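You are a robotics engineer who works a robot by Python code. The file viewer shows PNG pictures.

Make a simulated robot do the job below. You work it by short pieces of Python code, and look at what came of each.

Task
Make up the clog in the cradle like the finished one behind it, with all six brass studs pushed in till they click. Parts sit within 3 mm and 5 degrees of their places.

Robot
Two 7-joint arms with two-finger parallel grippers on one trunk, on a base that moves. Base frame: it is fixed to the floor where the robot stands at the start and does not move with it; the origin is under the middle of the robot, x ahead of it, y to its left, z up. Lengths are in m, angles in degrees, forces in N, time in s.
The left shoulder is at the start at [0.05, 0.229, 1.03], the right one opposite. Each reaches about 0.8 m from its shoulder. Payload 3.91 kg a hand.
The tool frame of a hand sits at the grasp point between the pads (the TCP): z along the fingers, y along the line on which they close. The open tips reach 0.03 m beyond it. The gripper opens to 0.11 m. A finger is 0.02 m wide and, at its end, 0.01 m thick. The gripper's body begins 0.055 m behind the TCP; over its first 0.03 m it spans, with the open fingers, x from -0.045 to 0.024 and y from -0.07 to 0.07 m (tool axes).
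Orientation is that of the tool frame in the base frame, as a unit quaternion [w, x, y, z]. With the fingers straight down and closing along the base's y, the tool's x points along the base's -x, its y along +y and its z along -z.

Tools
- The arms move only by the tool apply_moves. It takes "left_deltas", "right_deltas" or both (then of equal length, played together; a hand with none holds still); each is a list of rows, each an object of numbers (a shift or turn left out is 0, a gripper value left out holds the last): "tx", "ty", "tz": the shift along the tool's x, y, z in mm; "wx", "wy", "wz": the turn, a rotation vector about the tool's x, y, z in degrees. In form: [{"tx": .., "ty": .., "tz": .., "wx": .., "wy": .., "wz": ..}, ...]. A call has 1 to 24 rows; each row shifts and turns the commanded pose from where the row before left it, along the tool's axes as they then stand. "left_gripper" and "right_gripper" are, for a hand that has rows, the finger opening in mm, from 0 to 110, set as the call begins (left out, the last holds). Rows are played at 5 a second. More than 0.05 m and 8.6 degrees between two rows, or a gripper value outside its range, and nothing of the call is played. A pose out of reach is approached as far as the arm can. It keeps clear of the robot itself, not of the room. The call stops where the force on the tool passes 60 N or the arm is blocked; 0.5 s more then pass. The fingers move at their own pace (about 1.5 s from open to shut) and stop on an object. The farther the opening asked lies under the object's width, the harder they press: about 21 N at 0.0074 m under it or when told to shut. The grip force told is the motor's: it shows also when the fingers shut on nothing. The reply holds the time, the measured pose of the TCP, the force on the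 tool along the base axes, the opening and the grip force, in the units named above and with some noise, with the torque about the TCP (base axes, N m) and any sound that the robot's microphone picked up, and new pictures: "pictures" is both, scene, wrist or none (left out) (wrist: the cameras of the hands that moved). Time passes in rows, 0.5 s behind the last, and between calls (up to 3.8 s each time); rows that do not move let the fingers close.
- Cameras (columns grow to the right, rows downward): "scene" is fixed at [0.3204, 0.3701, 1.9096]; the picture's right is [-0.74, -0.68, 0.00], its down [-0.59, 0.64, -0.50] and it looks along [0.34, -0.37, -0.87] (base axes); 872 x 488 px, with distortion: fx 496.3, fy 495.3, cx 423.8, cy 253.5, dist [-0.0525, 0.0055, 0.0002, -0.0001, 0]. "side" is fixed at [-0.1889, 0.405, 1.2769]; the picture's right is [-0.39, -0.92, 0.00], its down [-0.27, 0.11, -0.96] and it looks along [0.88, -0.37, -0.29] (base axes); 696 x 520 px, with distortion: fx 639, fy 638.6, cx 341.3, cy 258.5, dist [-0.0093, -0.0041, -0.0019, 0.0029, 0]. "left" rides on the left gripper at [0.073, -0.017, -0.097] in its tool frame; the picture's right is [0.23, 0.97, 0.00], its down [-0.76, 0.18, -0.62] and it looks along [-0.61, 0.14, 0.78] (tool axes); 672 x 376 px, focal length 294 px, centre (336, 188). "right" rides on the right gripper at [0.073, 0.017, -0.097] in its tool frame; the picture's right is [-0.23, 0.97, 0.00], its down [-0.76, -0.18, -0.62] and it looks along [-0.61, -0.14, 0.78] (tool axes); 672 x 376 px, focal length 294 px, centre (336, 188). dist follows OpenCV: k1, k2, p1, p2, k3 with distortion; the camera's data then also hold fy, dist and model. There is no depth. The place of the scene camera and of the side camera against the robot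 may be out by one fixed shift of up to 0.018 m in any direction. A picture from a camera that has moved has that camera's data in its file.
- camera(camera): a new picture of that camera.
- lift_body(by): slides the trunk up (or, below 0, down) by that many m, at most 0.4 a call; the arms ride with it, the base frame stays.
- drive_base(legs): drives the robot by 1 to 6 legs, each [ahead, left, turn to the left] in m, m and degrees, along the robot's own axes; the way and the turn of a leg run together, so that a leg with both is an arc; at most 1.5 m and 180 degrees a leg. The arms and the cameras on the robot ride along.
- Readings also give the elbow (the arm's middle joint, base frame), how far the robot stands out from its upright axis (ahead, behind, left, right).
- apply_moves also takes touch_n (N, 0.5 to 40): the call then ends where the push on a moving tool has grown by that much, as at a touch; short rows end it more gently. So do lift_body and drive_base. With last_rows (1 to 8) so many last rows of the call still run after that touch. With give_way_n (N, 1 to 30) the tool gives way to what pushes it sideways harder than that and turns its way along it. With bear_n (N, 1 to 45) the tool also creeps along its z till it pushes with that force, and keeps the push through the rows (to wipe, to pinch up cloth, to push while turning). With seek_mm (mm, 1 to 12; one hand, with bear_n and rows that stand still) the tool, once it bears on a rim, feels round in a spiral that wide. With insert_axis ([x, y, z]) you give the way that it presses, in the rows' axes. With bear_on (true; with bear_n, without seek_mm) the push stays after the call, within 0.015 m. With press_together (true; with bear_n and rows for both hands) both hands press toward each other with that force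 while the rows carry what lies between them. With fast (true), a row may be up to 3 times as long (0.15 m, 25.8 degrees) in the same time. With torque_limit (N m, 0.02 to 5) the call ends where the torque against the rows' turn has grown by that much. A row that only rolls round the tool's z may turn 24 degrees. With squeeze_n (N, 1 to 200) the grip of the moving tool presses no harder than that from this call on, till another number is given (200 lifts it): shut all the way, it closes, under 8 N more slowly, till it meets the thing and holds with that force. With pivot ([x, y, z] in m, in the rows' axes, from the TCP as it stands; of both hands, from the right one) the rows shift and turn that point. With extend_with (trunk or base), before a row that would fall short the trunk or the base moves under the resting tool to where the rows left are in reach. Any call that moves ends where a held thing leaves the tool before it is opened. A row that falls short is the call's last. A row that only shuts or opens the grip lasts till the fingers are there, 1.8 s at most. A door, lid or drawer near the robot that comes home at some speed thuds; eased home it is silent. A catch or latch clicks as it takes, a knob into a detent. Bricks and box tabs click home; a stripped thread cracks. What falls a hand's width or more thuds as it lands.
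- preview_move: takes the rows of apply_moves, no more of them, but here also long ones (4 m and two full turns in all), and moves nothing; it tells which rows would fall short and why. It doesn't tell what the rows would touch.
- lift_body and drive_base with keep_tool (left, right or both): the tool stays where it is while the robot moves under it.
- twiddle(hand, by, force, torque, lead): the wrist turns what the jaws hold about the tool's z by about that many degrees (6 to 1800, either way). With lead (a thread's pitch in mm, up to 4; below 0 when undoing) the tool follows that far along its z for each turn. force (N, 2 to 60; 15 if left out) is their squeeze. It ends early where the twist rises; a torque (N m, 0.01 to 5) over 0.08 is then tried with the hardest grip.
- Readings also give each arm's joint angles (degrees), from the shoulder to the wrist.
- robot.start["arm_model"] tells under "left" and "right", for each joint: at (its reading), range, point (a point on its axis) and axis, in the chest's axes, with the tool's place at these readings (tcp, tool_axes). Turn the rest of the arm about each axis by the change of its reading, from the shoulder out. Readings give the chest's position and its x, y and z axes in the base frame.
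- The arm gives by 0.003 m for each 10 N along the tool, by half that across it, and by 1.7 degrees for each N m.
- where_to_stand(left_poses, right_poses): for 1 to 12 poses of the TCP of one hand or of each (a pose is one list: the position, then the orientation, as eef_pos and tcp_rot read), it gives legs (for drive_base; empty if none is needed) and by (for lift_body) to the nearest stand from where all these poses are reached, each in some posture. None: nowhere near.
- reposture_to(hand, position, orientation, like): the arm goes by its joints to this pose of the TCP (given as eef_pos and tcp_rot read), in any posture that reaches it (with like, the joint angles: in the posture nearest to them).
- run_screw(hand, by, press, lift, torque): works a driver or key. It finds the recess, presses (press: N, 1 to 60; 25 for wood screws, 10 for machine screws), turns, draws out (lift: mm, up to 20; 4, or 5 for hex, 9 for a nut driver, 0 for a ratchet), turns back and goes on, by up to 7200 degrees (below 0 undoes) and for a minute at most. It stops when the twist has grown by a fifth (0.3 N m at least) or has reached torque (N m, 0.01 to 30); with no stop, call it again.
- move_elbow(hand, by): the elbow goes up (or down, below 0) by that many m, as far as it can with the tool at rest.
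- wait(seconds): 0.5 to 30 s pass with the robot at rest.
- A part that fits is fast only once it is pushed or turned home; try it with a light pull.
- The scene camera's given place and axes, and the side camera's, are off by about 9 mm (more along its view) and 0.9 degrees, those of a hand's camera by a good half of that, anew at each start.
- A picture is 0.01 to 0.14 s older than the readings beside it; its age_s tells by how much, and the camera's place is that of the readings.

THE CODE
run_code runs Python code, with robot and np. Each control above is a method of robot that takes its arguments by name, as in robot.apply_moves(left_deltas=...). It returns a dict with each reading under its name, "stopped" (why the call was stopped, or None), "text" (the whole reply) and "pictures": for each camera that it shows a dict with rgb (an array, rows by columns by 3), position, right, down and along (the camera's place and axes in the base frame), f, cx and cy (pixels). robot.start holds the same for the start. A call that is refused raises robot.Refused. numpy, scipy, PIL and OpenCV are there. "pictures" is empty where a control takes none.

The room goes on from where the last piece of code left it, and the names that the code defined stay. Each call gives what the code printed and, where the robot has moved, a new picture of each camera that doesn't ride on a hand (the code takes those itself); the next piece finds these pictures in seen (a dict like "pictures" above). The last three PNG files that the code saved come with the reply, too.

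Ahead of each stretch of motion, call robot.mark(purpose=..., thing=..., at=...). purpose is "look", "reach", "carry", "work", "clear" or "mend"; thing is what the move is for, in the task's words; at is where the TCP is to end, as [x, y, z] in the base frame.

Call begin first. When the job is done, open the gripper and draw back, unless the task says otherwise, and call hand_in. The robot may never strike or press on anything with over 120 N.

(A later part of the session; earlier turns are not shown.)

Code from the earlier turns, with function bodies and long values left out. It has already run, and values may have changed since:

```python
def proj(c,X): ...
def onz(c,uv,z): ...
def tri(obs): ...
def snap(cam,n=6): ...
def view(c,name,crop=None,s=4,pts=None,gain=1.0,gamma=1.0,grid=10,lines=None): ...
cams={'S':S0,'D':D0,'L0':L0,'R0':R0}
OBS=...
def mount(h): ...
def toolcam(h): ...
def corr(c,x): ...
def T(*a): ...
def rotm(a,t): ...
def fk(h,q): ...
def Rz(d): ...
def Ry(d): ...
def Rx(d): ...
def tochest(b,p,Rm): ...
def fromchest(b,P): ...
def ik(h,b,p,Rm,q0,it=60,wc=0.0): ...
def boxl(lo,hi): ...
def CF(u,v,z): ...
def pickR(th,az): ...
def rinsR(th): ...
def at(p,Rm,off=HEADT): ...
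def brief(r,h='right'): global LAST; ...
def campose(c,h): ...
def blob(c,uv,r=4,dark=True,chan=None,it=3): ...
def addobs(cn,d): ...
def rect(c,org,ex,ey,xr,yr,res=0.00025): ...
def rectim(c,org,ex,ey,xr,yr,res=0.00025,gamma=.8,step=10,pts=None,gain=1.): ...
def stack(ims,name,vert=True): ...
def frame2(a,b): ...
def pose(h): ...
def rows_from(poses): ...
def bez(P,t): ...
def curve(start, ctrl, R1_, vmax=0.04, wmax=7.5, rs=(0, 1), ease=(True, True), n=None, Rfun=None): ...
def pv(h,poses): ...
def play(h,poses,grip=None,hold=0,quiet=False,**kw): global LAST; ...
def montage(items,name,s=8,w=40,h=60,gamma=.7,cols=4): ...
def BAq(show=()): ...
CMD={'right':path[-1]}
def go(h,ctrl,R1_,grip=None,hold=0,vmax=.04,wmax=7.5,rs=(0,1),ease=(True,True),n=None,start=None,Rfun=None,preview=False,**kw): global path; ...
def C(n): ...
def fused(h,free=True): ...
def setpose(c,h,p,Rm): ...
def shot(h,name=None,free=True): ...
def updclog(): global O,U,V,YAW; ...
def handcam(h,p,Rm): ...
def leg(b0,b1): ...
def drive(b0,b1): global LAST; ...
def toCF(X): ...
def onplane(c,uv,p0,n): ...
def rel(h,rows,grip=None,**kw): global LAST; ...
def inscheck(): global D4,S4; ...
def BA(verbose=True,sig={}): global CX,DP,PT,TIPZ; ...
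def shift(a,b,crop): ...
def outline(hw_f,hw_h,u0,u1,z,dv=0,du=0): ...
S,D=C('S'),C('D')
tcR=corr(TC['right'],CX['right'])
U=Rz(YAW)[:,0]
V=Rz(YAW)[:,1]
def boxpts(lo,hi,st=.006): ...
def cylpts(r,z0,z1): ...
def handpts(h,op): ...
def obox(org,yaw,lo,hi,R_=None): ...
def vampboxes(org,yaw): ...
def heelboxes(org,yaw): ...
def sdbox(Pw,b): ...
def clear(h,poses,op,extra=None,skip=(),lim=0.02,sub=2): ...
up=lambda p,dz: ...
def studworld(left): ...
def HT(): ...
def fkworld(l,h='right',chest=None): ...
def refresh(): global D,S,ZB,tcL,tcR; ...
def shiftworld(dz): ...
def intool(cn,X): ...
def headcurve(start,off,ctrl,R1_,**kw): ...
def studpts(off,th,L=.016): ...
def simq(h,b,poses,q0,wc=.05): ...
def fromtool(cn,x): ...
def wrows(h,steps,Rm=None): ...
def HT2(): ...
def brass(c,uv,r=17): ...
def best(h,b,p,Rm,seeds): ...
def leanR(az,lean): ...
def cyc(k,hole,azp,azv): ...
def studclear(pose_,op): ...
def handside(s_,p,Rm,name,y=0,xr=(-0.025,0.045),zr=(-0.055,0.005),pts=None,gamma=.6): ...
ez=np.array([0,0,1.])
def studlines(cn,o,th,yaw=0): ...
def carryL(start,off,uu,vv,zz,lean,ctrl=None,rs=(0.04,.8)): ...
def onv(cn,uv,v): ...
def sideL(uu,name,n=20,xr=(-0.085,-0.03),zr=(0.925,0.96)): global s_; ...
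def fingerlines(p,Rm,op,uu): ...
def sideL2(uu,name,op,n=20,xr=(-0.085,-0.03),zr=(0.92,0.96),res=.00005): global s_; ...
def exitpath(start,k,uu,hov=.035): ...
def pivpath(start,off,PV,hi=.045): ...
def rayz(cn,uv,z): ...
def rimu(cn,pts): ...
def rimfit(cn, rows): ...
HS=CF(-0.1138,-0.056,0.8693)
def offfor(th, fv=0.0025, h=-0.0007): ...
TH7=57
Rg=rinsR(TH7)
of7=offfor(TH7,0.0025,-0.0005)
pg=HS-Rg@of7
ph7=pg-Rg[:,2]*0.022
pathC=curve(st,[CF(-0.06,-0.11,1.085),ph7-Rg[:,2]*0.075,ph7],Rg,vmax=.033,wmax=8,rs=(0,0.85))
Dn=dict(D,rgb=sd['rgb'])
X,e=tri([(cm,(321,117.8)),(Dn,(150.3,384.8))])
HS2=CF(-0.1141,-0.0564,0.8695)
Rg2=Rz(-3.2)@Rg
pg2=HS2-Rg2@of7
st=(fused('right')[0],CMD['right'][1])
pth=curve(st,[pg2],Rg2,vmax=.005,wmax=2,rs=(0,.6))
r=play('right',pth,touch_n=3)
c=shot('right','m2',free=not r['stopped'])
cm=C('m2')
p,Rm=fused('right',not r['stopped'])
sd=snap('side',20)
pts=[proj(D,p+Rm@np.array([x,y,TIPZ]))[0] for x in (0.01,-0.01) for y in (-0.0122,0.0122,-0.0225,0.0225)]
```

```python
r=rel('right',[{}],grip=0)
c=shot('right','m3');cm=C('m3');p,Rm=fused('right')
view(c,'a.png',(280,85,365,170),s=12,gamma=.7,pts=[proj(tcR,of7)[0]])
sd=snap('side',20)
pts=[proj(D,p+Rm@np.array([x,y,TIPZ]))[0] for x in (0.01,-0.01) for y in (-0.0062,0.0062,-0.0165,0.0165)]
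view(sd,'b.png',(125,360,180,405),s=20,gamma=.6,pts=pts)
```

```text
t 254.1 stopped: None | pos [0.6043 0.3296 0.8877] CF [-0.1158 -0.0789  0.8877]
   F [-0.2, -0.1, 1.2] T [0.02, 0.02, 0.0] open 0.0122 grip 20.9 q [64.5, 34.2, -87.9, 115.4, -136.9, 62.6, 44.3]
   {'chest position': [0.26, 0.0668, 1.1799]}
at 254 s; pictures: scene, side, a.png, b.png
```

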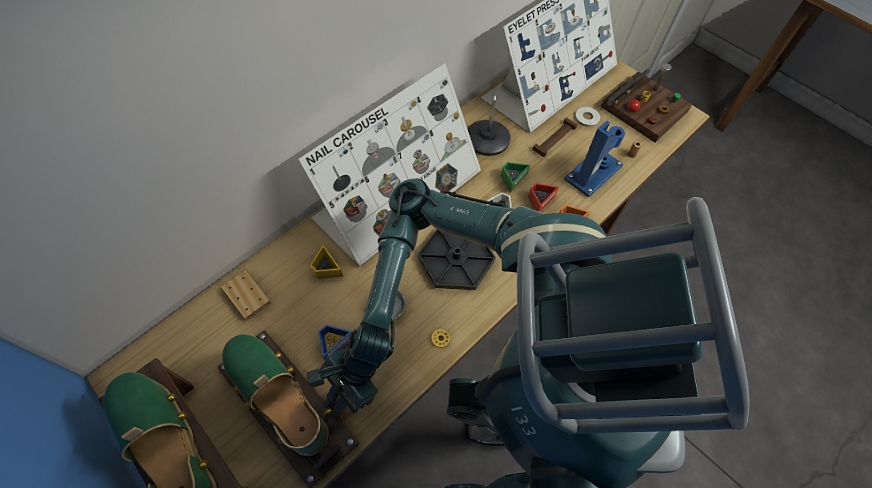

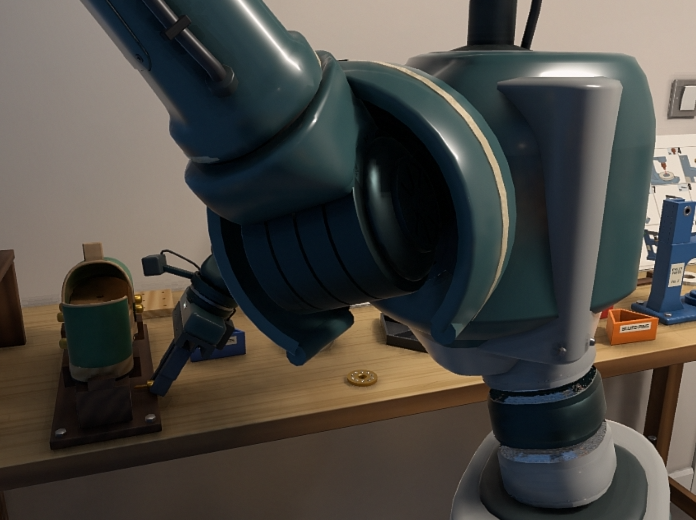

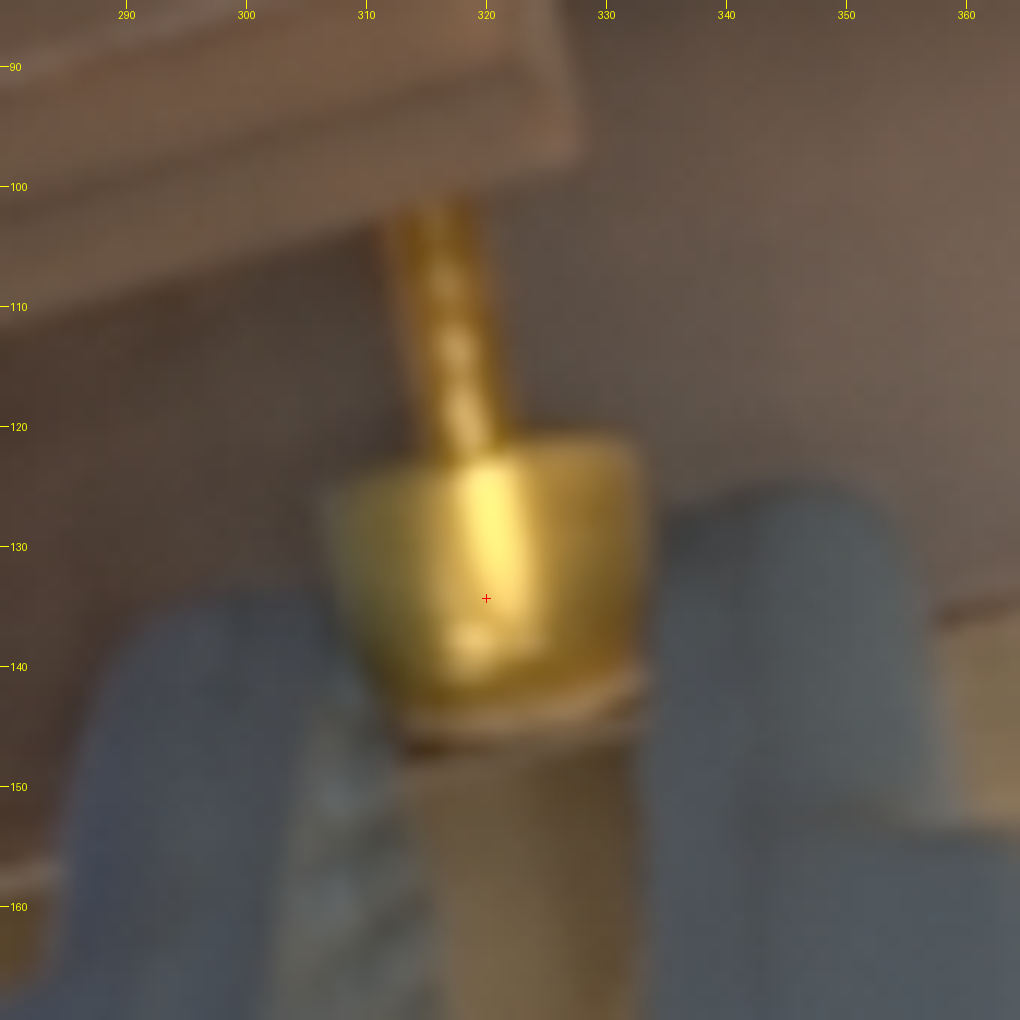

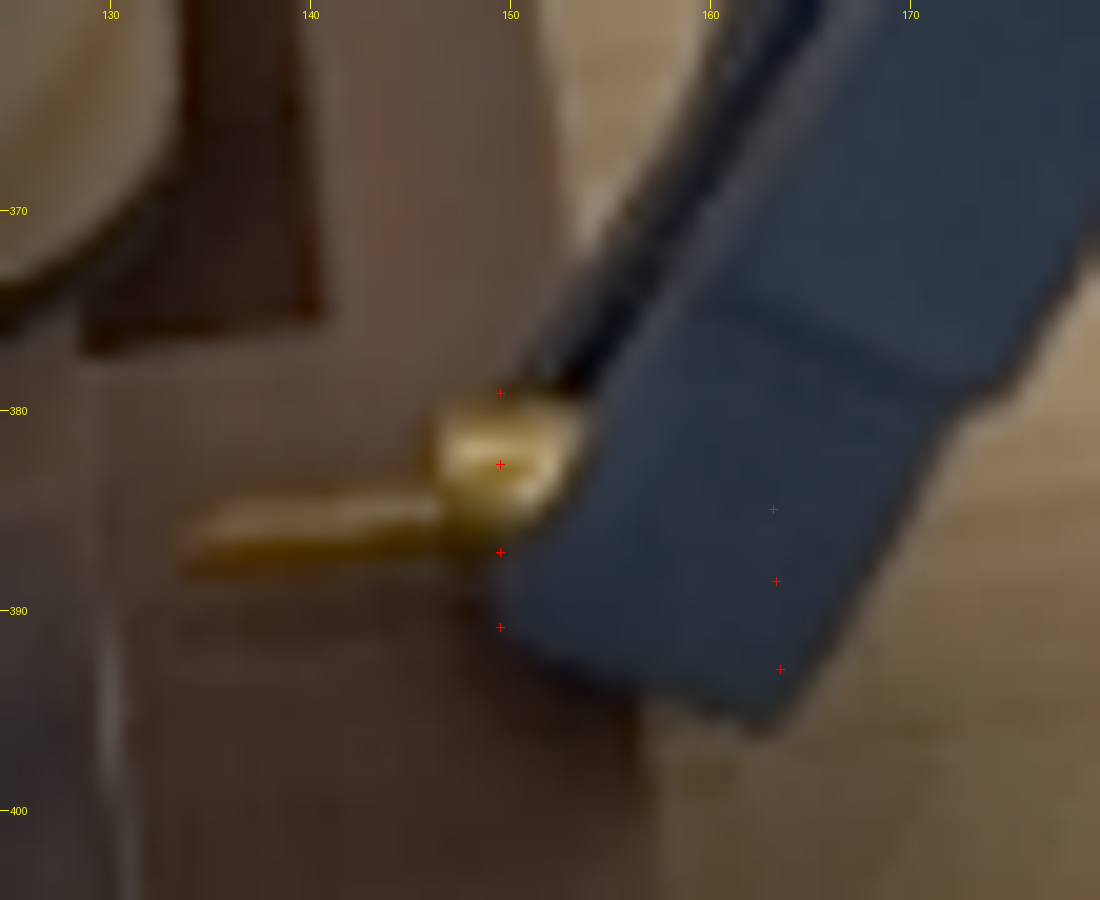

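```python
Dn=dict(D,rgb=sd['rgb'])
X,e=tri([(cm,(320.5,133.2)),(Dn,(150.3,384.7))]);off7=intool('m3',X);print(toCF(X),e,off7)
rectim(Dn,CF(-0.1147,0,0),-V,[0,0,1],(0.02,0.07),(0.925,0.96),res=0.00005,step=5,gamma=.6).save('a.png')
view(cams['m1'],'b.png',(250,0,390,70),s=8,gamma=.7,pts=[proj(C('m1'),CF(-0.1147,-0.038,0.9436))[0]])
ph8=CF(-0.1147,-0.064,0.9438)
st=(fused('right')[0],CMD['right'][1])
h0=st[0]+st[1]@off7
pth=headcurve(st,off7,[h0-V*0.012+ez*0.008,CF(-0.1145,-0.102,0.883),CF(-0.1147,-0.090,0.9438),ph8],Rg,vmax=.012,wmax=2,rs=(0.1,.7))
print(len(pth)-1,[np.round(toCF(p+Rm@off7)[1:]*1000,1).tolist() for p,Rm in pth])
clear('right',pth,12.2,extra=studpts(off7,TH7),sub=3)
clear('right',pth[3:],12.2,extra=studpts(off7,TH7),sub=3)
```

```text
[-0.1143 -0.0563  0.8699] [array([-0.2, -0.8]), array([ 0.3, -0. ])] [0.0089 0.     0.0269]
11 [[-56.4, 869.8], [-59.2, 871.5], [-65.6, 874.9], [-74.5, 881.3], [-81.4, 889.9], [-85.4, 900.1], [-86.6, 911.0], [-85.1, 921.9], [-80.9, 932.1], [-73.7, 940.4], [-67.3, 943.4], [-64.0, 943.8]]
clearance mm (row): {'fing-bench': (np.float64(8.2), 0.0), 'fing-cradle': (np.float64(1.0), 0.0), 'load-bench': (np.float64(13.1), 0.0), 'load-cradle': (np.float64(0.3), 0.0), 'load-sole': (np.float64(7.9), 11.0), 'load-heel': (np.float64(4.9), 11.0)}
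clearance mm (row): {'fing-bench': (np.float64(19.7), 0.0), 'load-cradle': (np.float64(9.9), 0.3333333333333333), 'load-sole': (np.float64(7.9), 8.0), 'load-heel': (np.float64(4.9), 8.0)}
at 254 s; pictures: a.png, b.png
```

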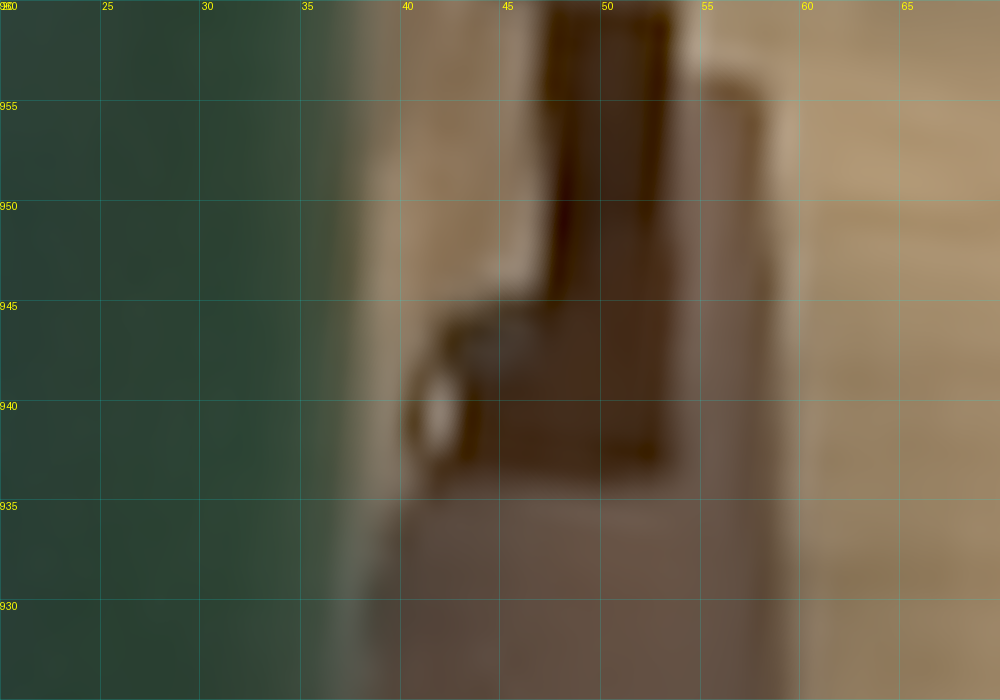

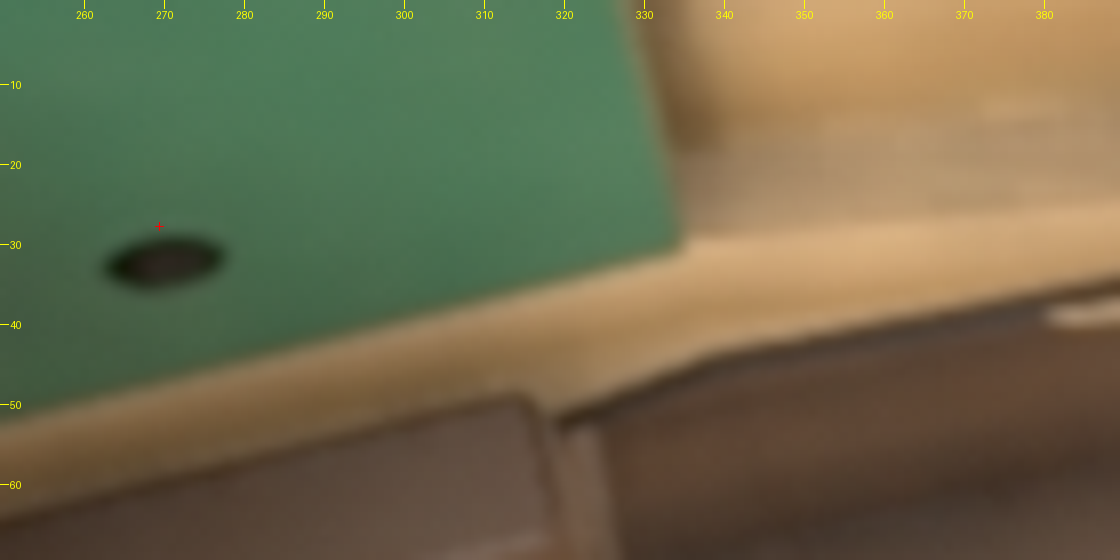

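```python
hb=blob(cams['m1'],(270.2,32.4),r=9);print(hb,[np.round(toCF(onz(C('m1'),hb,z)),4) for z in (0.9426,0.9436,0.9446)])
ph8=CF(-0.1147,-0.0655,0.9438)
pth=headcurve(st,off7,[h0-V*0.012+ez*0.008,CF(-0.1145,-0.102,0.883),CF(-0.1147,-0.091,0.9438),ph8],Rg,vmax=.012,wmax=2,rs=(0.1,.7))
robot.mark(purpose='mend',thing='fallen brass stud back to the right hole of the heel piece',at=[float(x) for x in pth[-1][0]])
r=play('right',pth,hold=1);CMD['right']=pth[-1]
c=shot('right','m4');cm=C('m4');p,Rm=fused('right')
print(toCF(p+Rm@off7))
view(c,'a.png',(275,60,365,155),s=11,gamma=.7,pts=[proj(tcR,off7)[0],proj(cm,CF(-0.1147,-0.0392,0.9436))[0]])
sd=snap('side',24);Dn=dict(D,rgb=sd['rgb'])
rectim(Dn,CF(-0.1147,0,0),-V,[0,0,1],(0.03,0.09),(0.925,0.965),res=0.00005,step=5,gamma=.6).save('b.png')
```

```text
(269.7, 32.38) [array([-0.1152, -0.0389,  0.9426]), array([-0.1149, -0.0393,  0.9436]), array([-0.1146, -0.0398,  0.9446])]
t 256.5 stopped: None | pos [0.6063 0.322  0.9599] err mm [ 1.5  1.1 -1.6] rot err [ 0.24 -0.12 -0.31]
   F [0.1, -0.2, -0.1] T [0.04, 0.03, 0.01] open 0.0122 grip 21.1 q [72.8, 36.8, -83.7, 121.1, -125.0, 67.6, 41.1] elbow [0.7457, -0.0453, 1.103]
   {"right joints allow a turn about the tool's z of": [180.0, -270.0], 'chest position': [0.2601, 0.0668, 1.1796]}
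[-0.1142 -0.0649  0.9429]
at 257 s; pictures: scene, side, a.png, b.png
```

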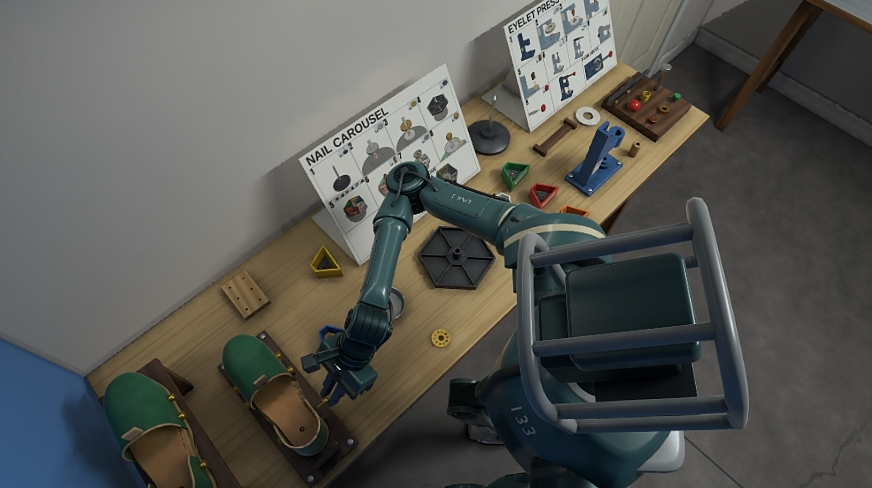

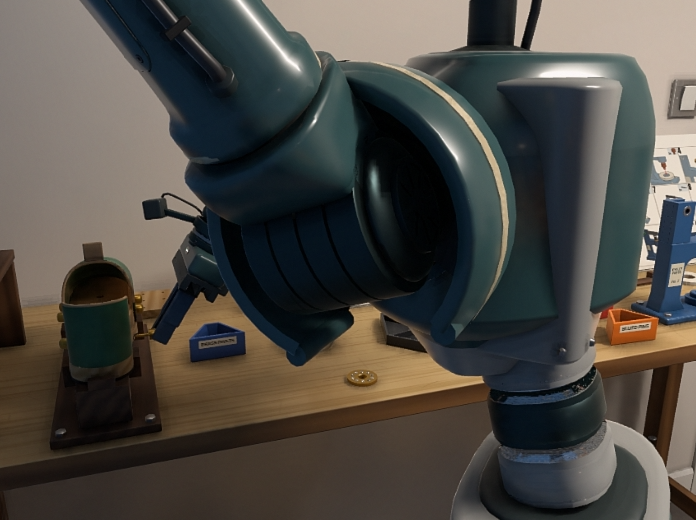

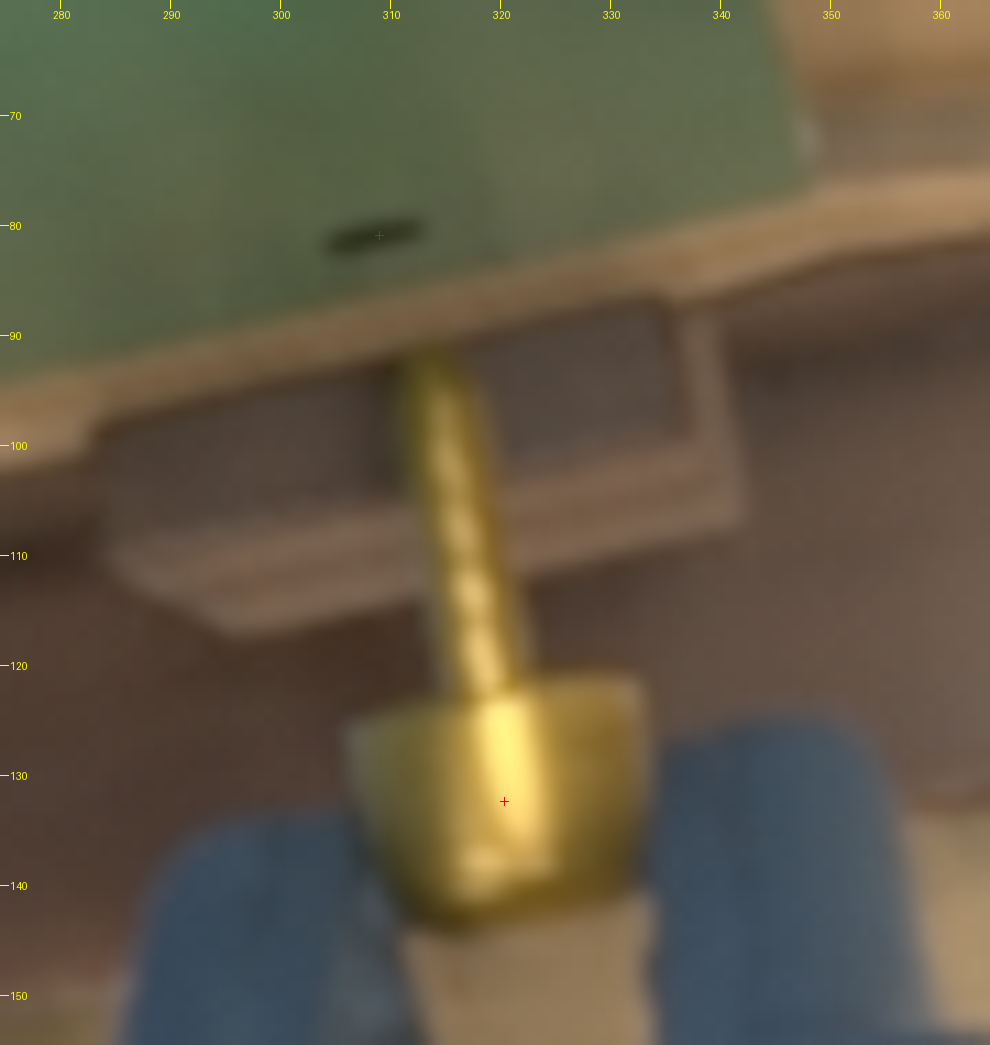

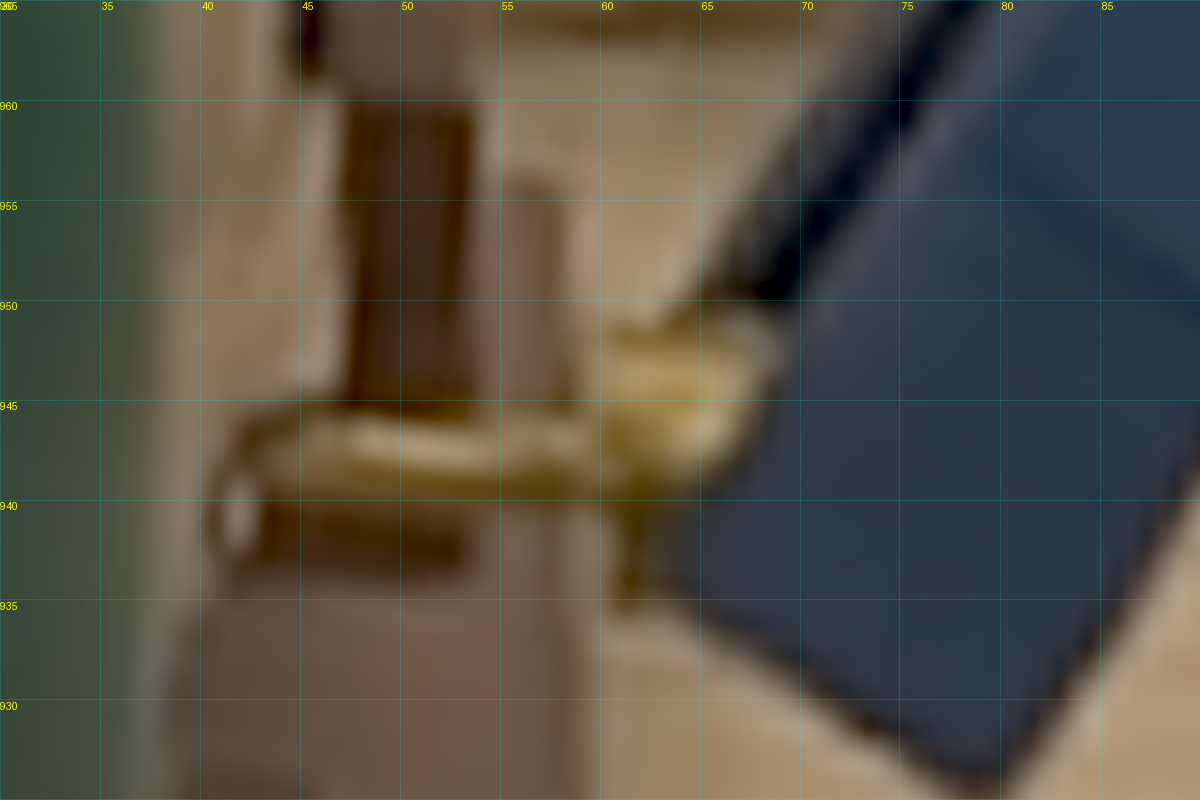

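```python
h4=blob(cams['m4'],(308.6,81.1),r=6);print(h4)
Xh,e=tri([(C('m1'),hb),(cm,h4)]);print('hole m1+m4',toCF(Xh),e)
for nm in ('i3','i3b'):
    print(nm,np.round(proj(C(nm),Xh)[0],1))
for z in (0.9416,0.9426,0.9436):
    print(z,'hole',np.round(toCF(onz(cm,h4,z)),4),'tip',np.round(toCF(onz(cm,(313.7,91),z)),4),'root',np.round(toCF(onz(cm,(319.2,121.5),z)),4),'head',np.round(toCF(onz(cm,(320.5,133),z)),4))
rectim(cm,CF(0,0,0.9430),U,V,(-0.135,-0.095),(-0.072,-0.032),res=0.00005,step=2,gamma=.7).save('a.png')
# difference picture in the side camera against the one without the stud
ref=cams['m3']; 
sd0=sd_prev if 'sd_prev' in globals() else None
view(sd,'b.png',(125,318,165,348),s=28,gamma=.6,pts=[proj(D,CF(-0.1147,v,0.9436))[0] for v in (-0.039,-0.044,-0.05,-0.055,-0.06)],grid=5)
print([k for k in OBS if 'hole' in k.lower() or k.startswith('h')][:40])
```

```text
(308.3, 81.11)
hole m1+m4 [-0.1151 -0.039   0.9428] [array([-0.1,  0.1]), array([ 0.1, -0.1])]
i3 [310.7  81.7]
i3b [318.8 133. ]
0.9416 hole [-0.1154 -0.0387  0.9416] tip [-0.1136 -0.044   0.9416] root [-0.1139 -0.0593  0.9416] head [-0.1143 -0.0651  0.9416]
0.9426 hole [-0.1152 -0.039   0.9426] tip [-0.1135 -0.0442  0.9426] root [-0.1137 -0.0595  0.9426] head [-0.1142 -0.0652  0.9426]
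0.9436 hole [-0.1151 -0.0392  0.9436] tip [-0.1133 -0.0445  0.9436] root [-0.1136 -0.0596  0.9436] head [-0.114  -0.0653  0.9436]
['hexhub', 'hRT', 'hRM', 'hRH', 'holeT', 'holeH', 'hpRt', 'hpLt', 'hpRb', 'hpLb']
at 257 s; pictures: a.png, b.png
```

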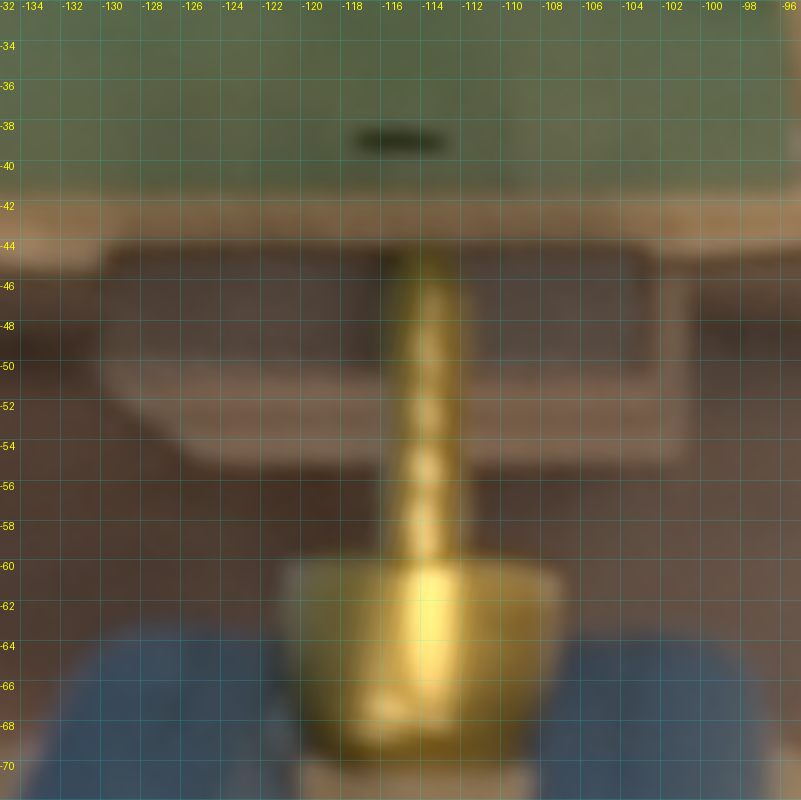

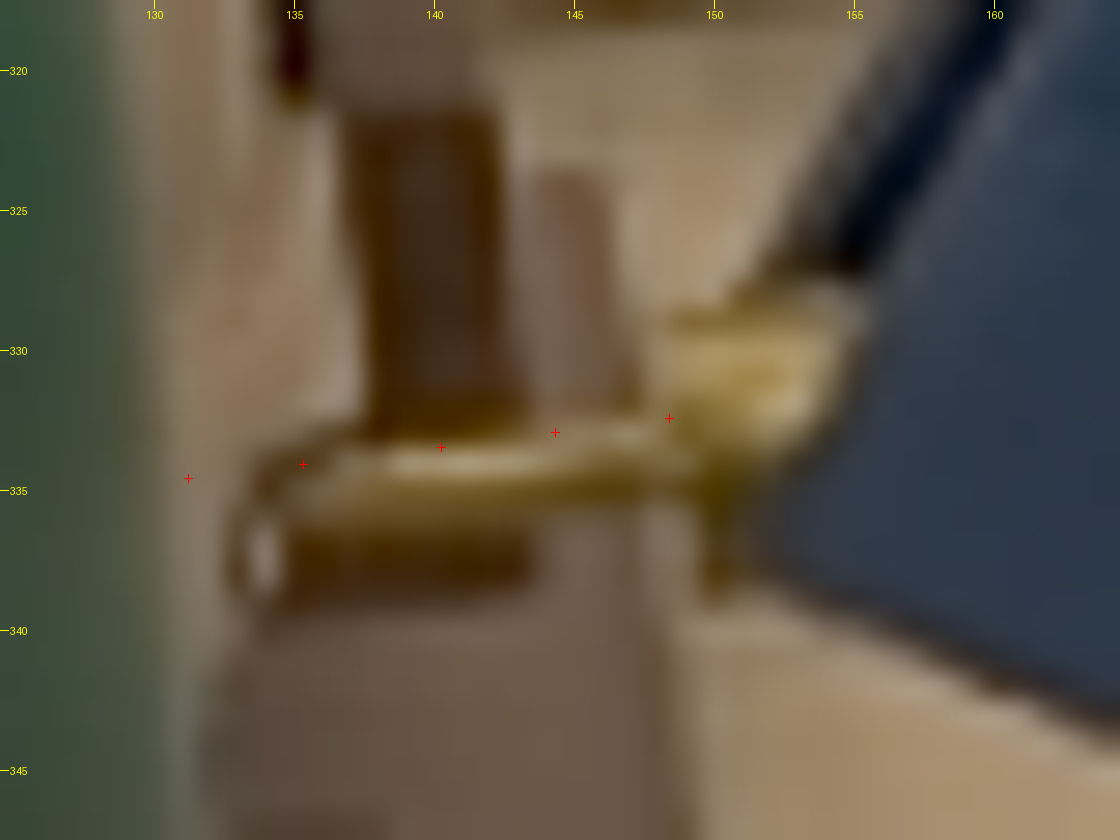

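```python
robot.mark(purpose='work',thing='brass stud into the right hole of the heel piece',at=[float(x) for x in CF(-0.1151,-0.0442,0.9436)-Rg@off7])
r=rel('right',wrows('right',[(-0.5,0.9,0.7),(-0.4,0.9,0.5),(-0.2,0.7,0.2)],Rg))
c=shot('right','m5',free=False);cm=C('m5')
h5=blob(c,proj(cm,Xh)[0],r=6);print(h5)
z=0.9433;print('hole',np.round(toCF(onz(cm,h5,z)),4),'tip',np.round(toCF(onz(cm,(313.7,91),z)),4))
rectim(cm,CF(0,0,0.9433),U,V,(-0.135,-0.095),(-0.072,-0.032),res=0.00005,step=2,gamma=.7).save('a.png')
sd=snap('side',24);Dn=dict(D,rgb=sd['rgb'])
rectim(Dn,CF(-0.1151,0,0),-V,[0,0,1],(-0.06,0.075),(0.925,0.96),res=0.00009,step=5,gamma=.6).save('b.png')
rectim(Dn,CF(-0.1151,0,0),-V,[0,0,1],(0.03,0.09),(0.925,0.965),res=0.00005,step=5,gamma=.6).save('c.png')
```

```text
t 257.3 stopped: None | pos [0.6038 0.3238 0.9627] CF [-0.1159 -0.0847  0.9627]
   F [0.4, -0.1, 0.0] T [0.01, -0.01, 0.01] open 0.0122 grip 21.0 q [73.0, 36.3, -83.5, 121.0, -124.9, 67.9, 41.4]
   {'chest position': [0.26, 0.0668, 1.1796]}
(313.09, 85.2)
hole [-0.1151 -0.0386  0.9433] tip [-0.1153 -0.0414  0.9433]
at 257 s; pictures: scene, side, a.png, b.png, c.png
```

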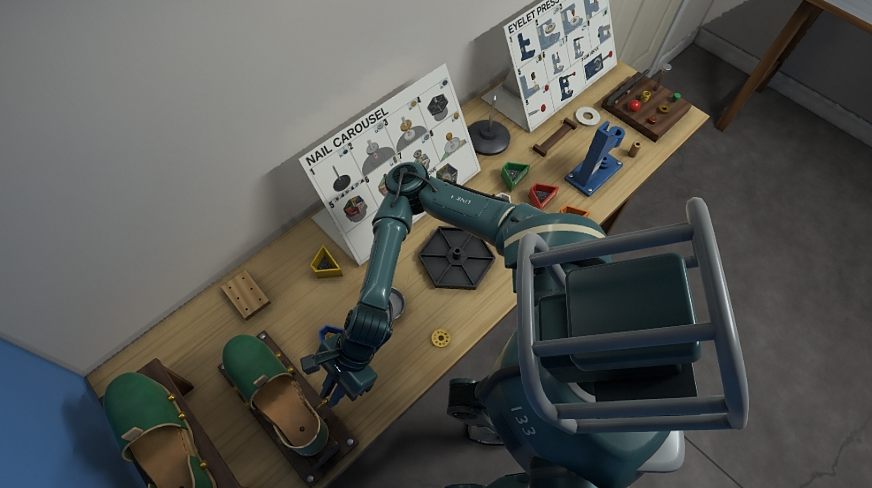

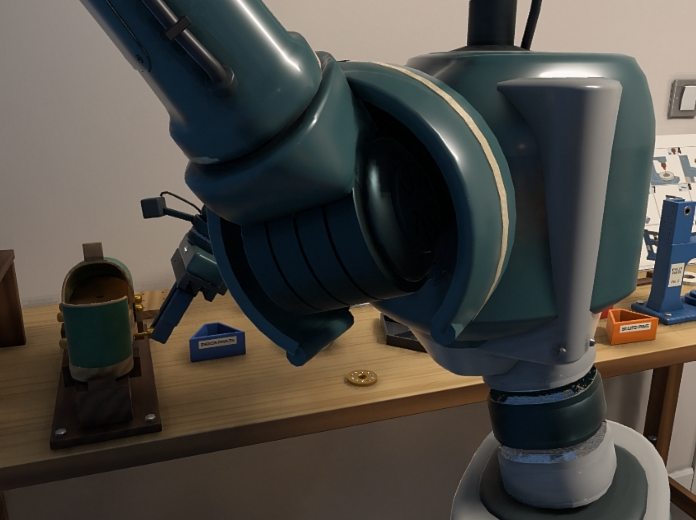

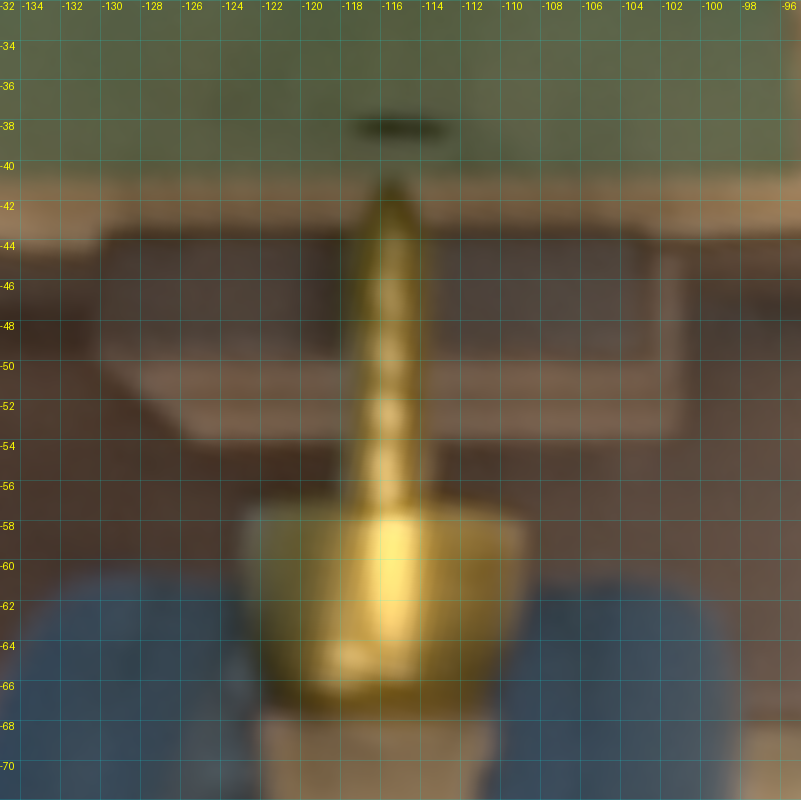

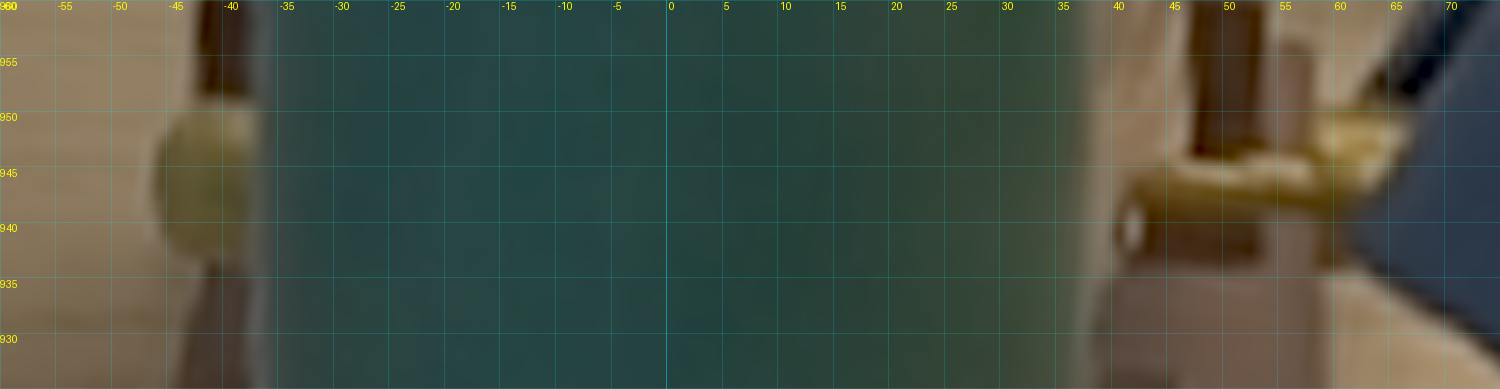

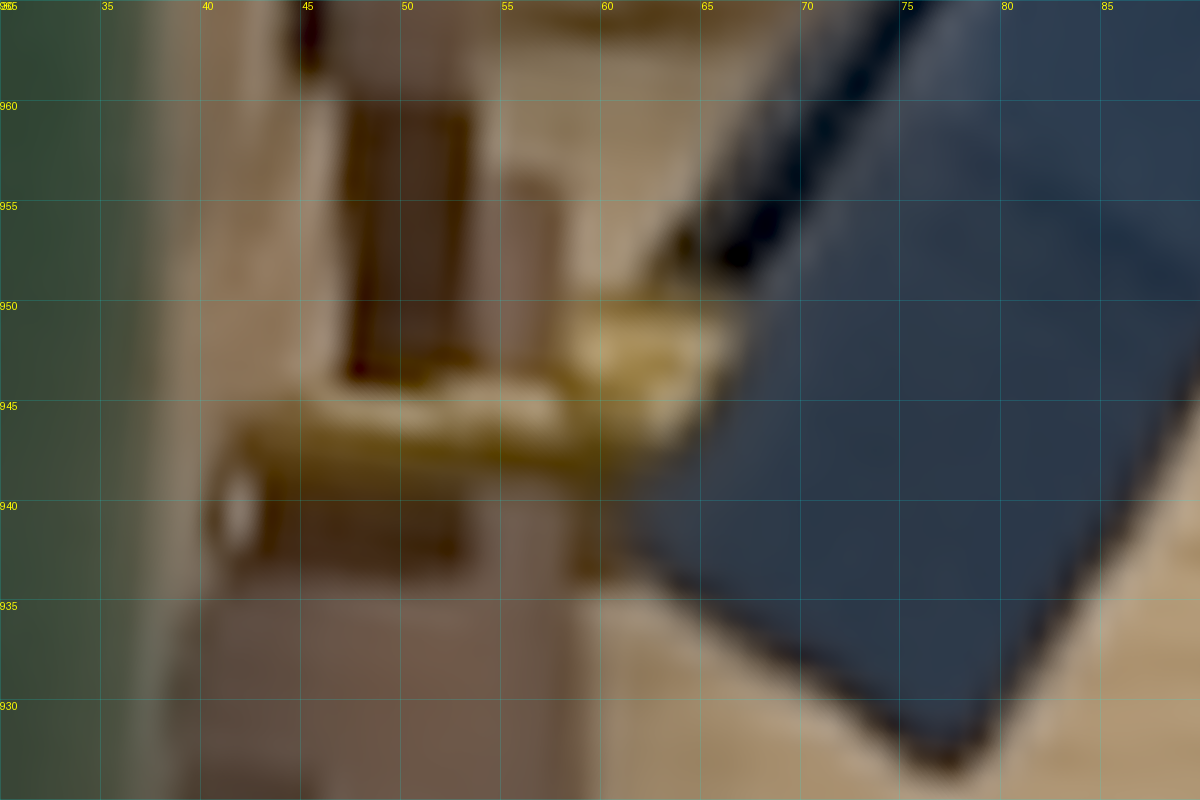

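```python
r=rel('right',wrows('right',[(0.2,0.7,0),(0.1,0.7,0)]+[(0,0.6,0)]*5+[(0,1.2,0)]*3+[(0,1.6,0)]*5,Rg),touch_n=2.5)
c=shot('right','m6',free=False);cm=C('m6')
rectim(cm,CF(0,0,0.9433),U,V,(-0.135,-0.095),(-0.072,-0.032),res=0.00005,step=2,gamma=.7).save('a.png')
sd=snap('side',24);Dn=dict(D,rgb=sd['rgb'])
rectim(Dn,CF(-0.1151,0,0),-V,[0,0,1],(-0.06,0.075),(0.925,0.96),res=0.00009,step=5,gamma=.6).save('b.png')
```

```text
t 260.8 stopped: None | pos [0.6061 0.341  0.9615] CF [-0.1147 -0.0674  0.9615]
   F [-0.6, -0.2, 0.2] T [0.05, -0.01, 0.03] open 0.0122 grip 21.0 q [73.2, 33.6, -83.3, 117.3, -124.5, 67.7, 40.3]
   {'chest position': [0.26, 0.0668, 1.1796]}
at 261 s; pictures: scene, side, a.png, b.png
```

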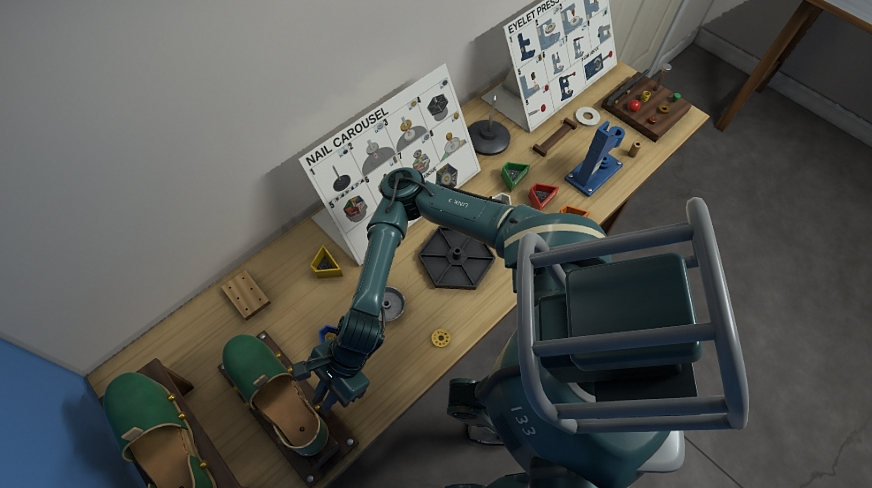

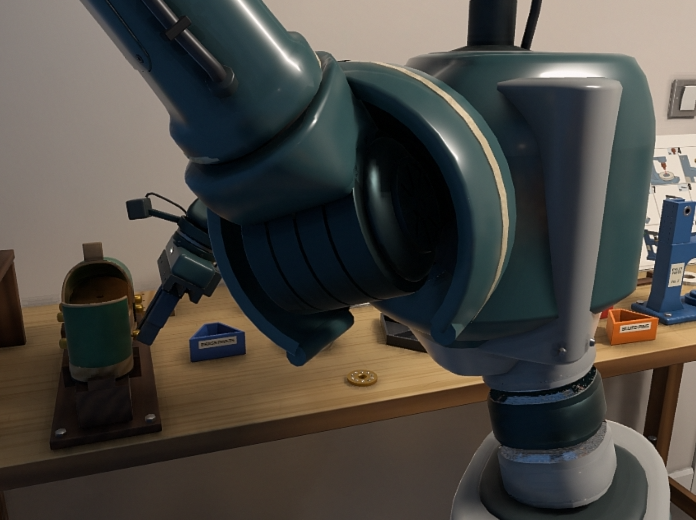

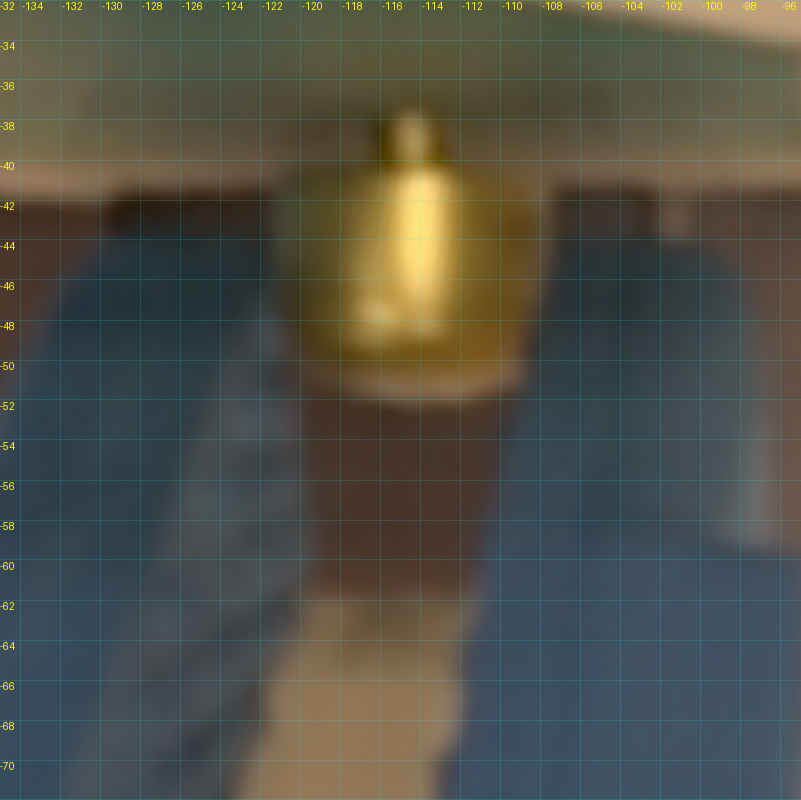

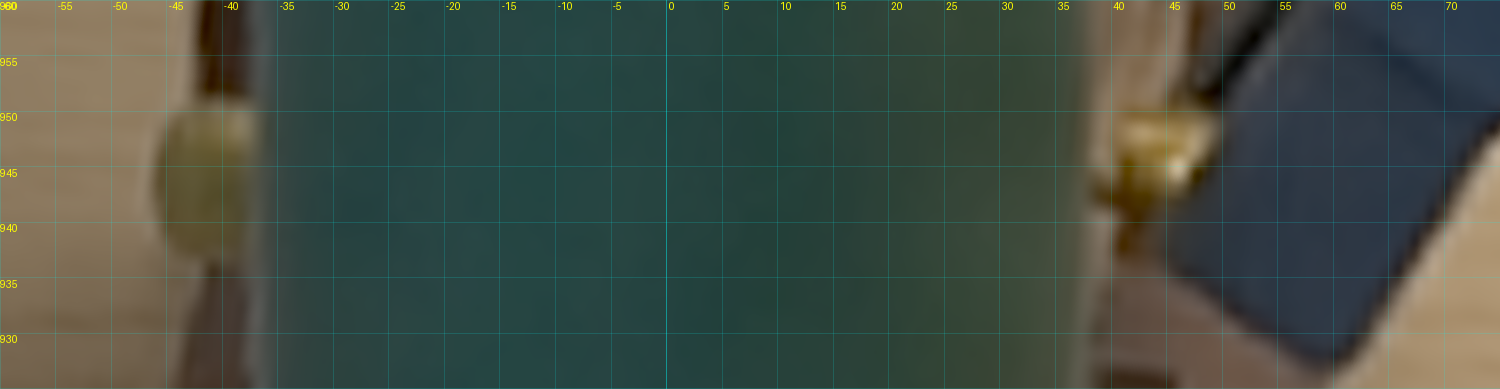

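```python
r=rel('right',wrows('right',[(0,0.6,0)]*16,Rg),touch_n=7.5)
c=shot('right','m7',free=False);cm=C('m7')
rectim(cm,CF(0,0,0.9433),U,V,(-0.135,-0.095),(-0.072,-0.028),res=0.00005,step=2,gamma=.7).save('a.png')
sd=snap('side',24);Dn=dict(D,rgb=sd['rgb'])
rectim(Dn,CF(-0.1151,0,0),-V,[0,0,1],(-0.06,0.075),(0.925,0.96),res=0.00009,step=5,gamma=.6).save('b.png')
```

```text
t 264.1 stopped: stopped in row 14 (right hand): the force on the tool changed by as much as was asked; the commanded pose now lies on the row's line, as far along as the tool got | pos [0.6059 0.3445 0.9621] CF [-0.1153 -0.0639  0.9621]
   F [-2.3, -2.7, -0.7] T [-0.09, 0.06, 0.04] open 0.0122 grip 21.2 q [73.5, 32.7, -83.1, 116.2, -123.6, 67.9, 39.7]
   {'chest position': [0.2599, 0.0666, 1.1795], 'heard': 'snap'}
at 264 s; pictures: scene, side, a.png, b.png
```

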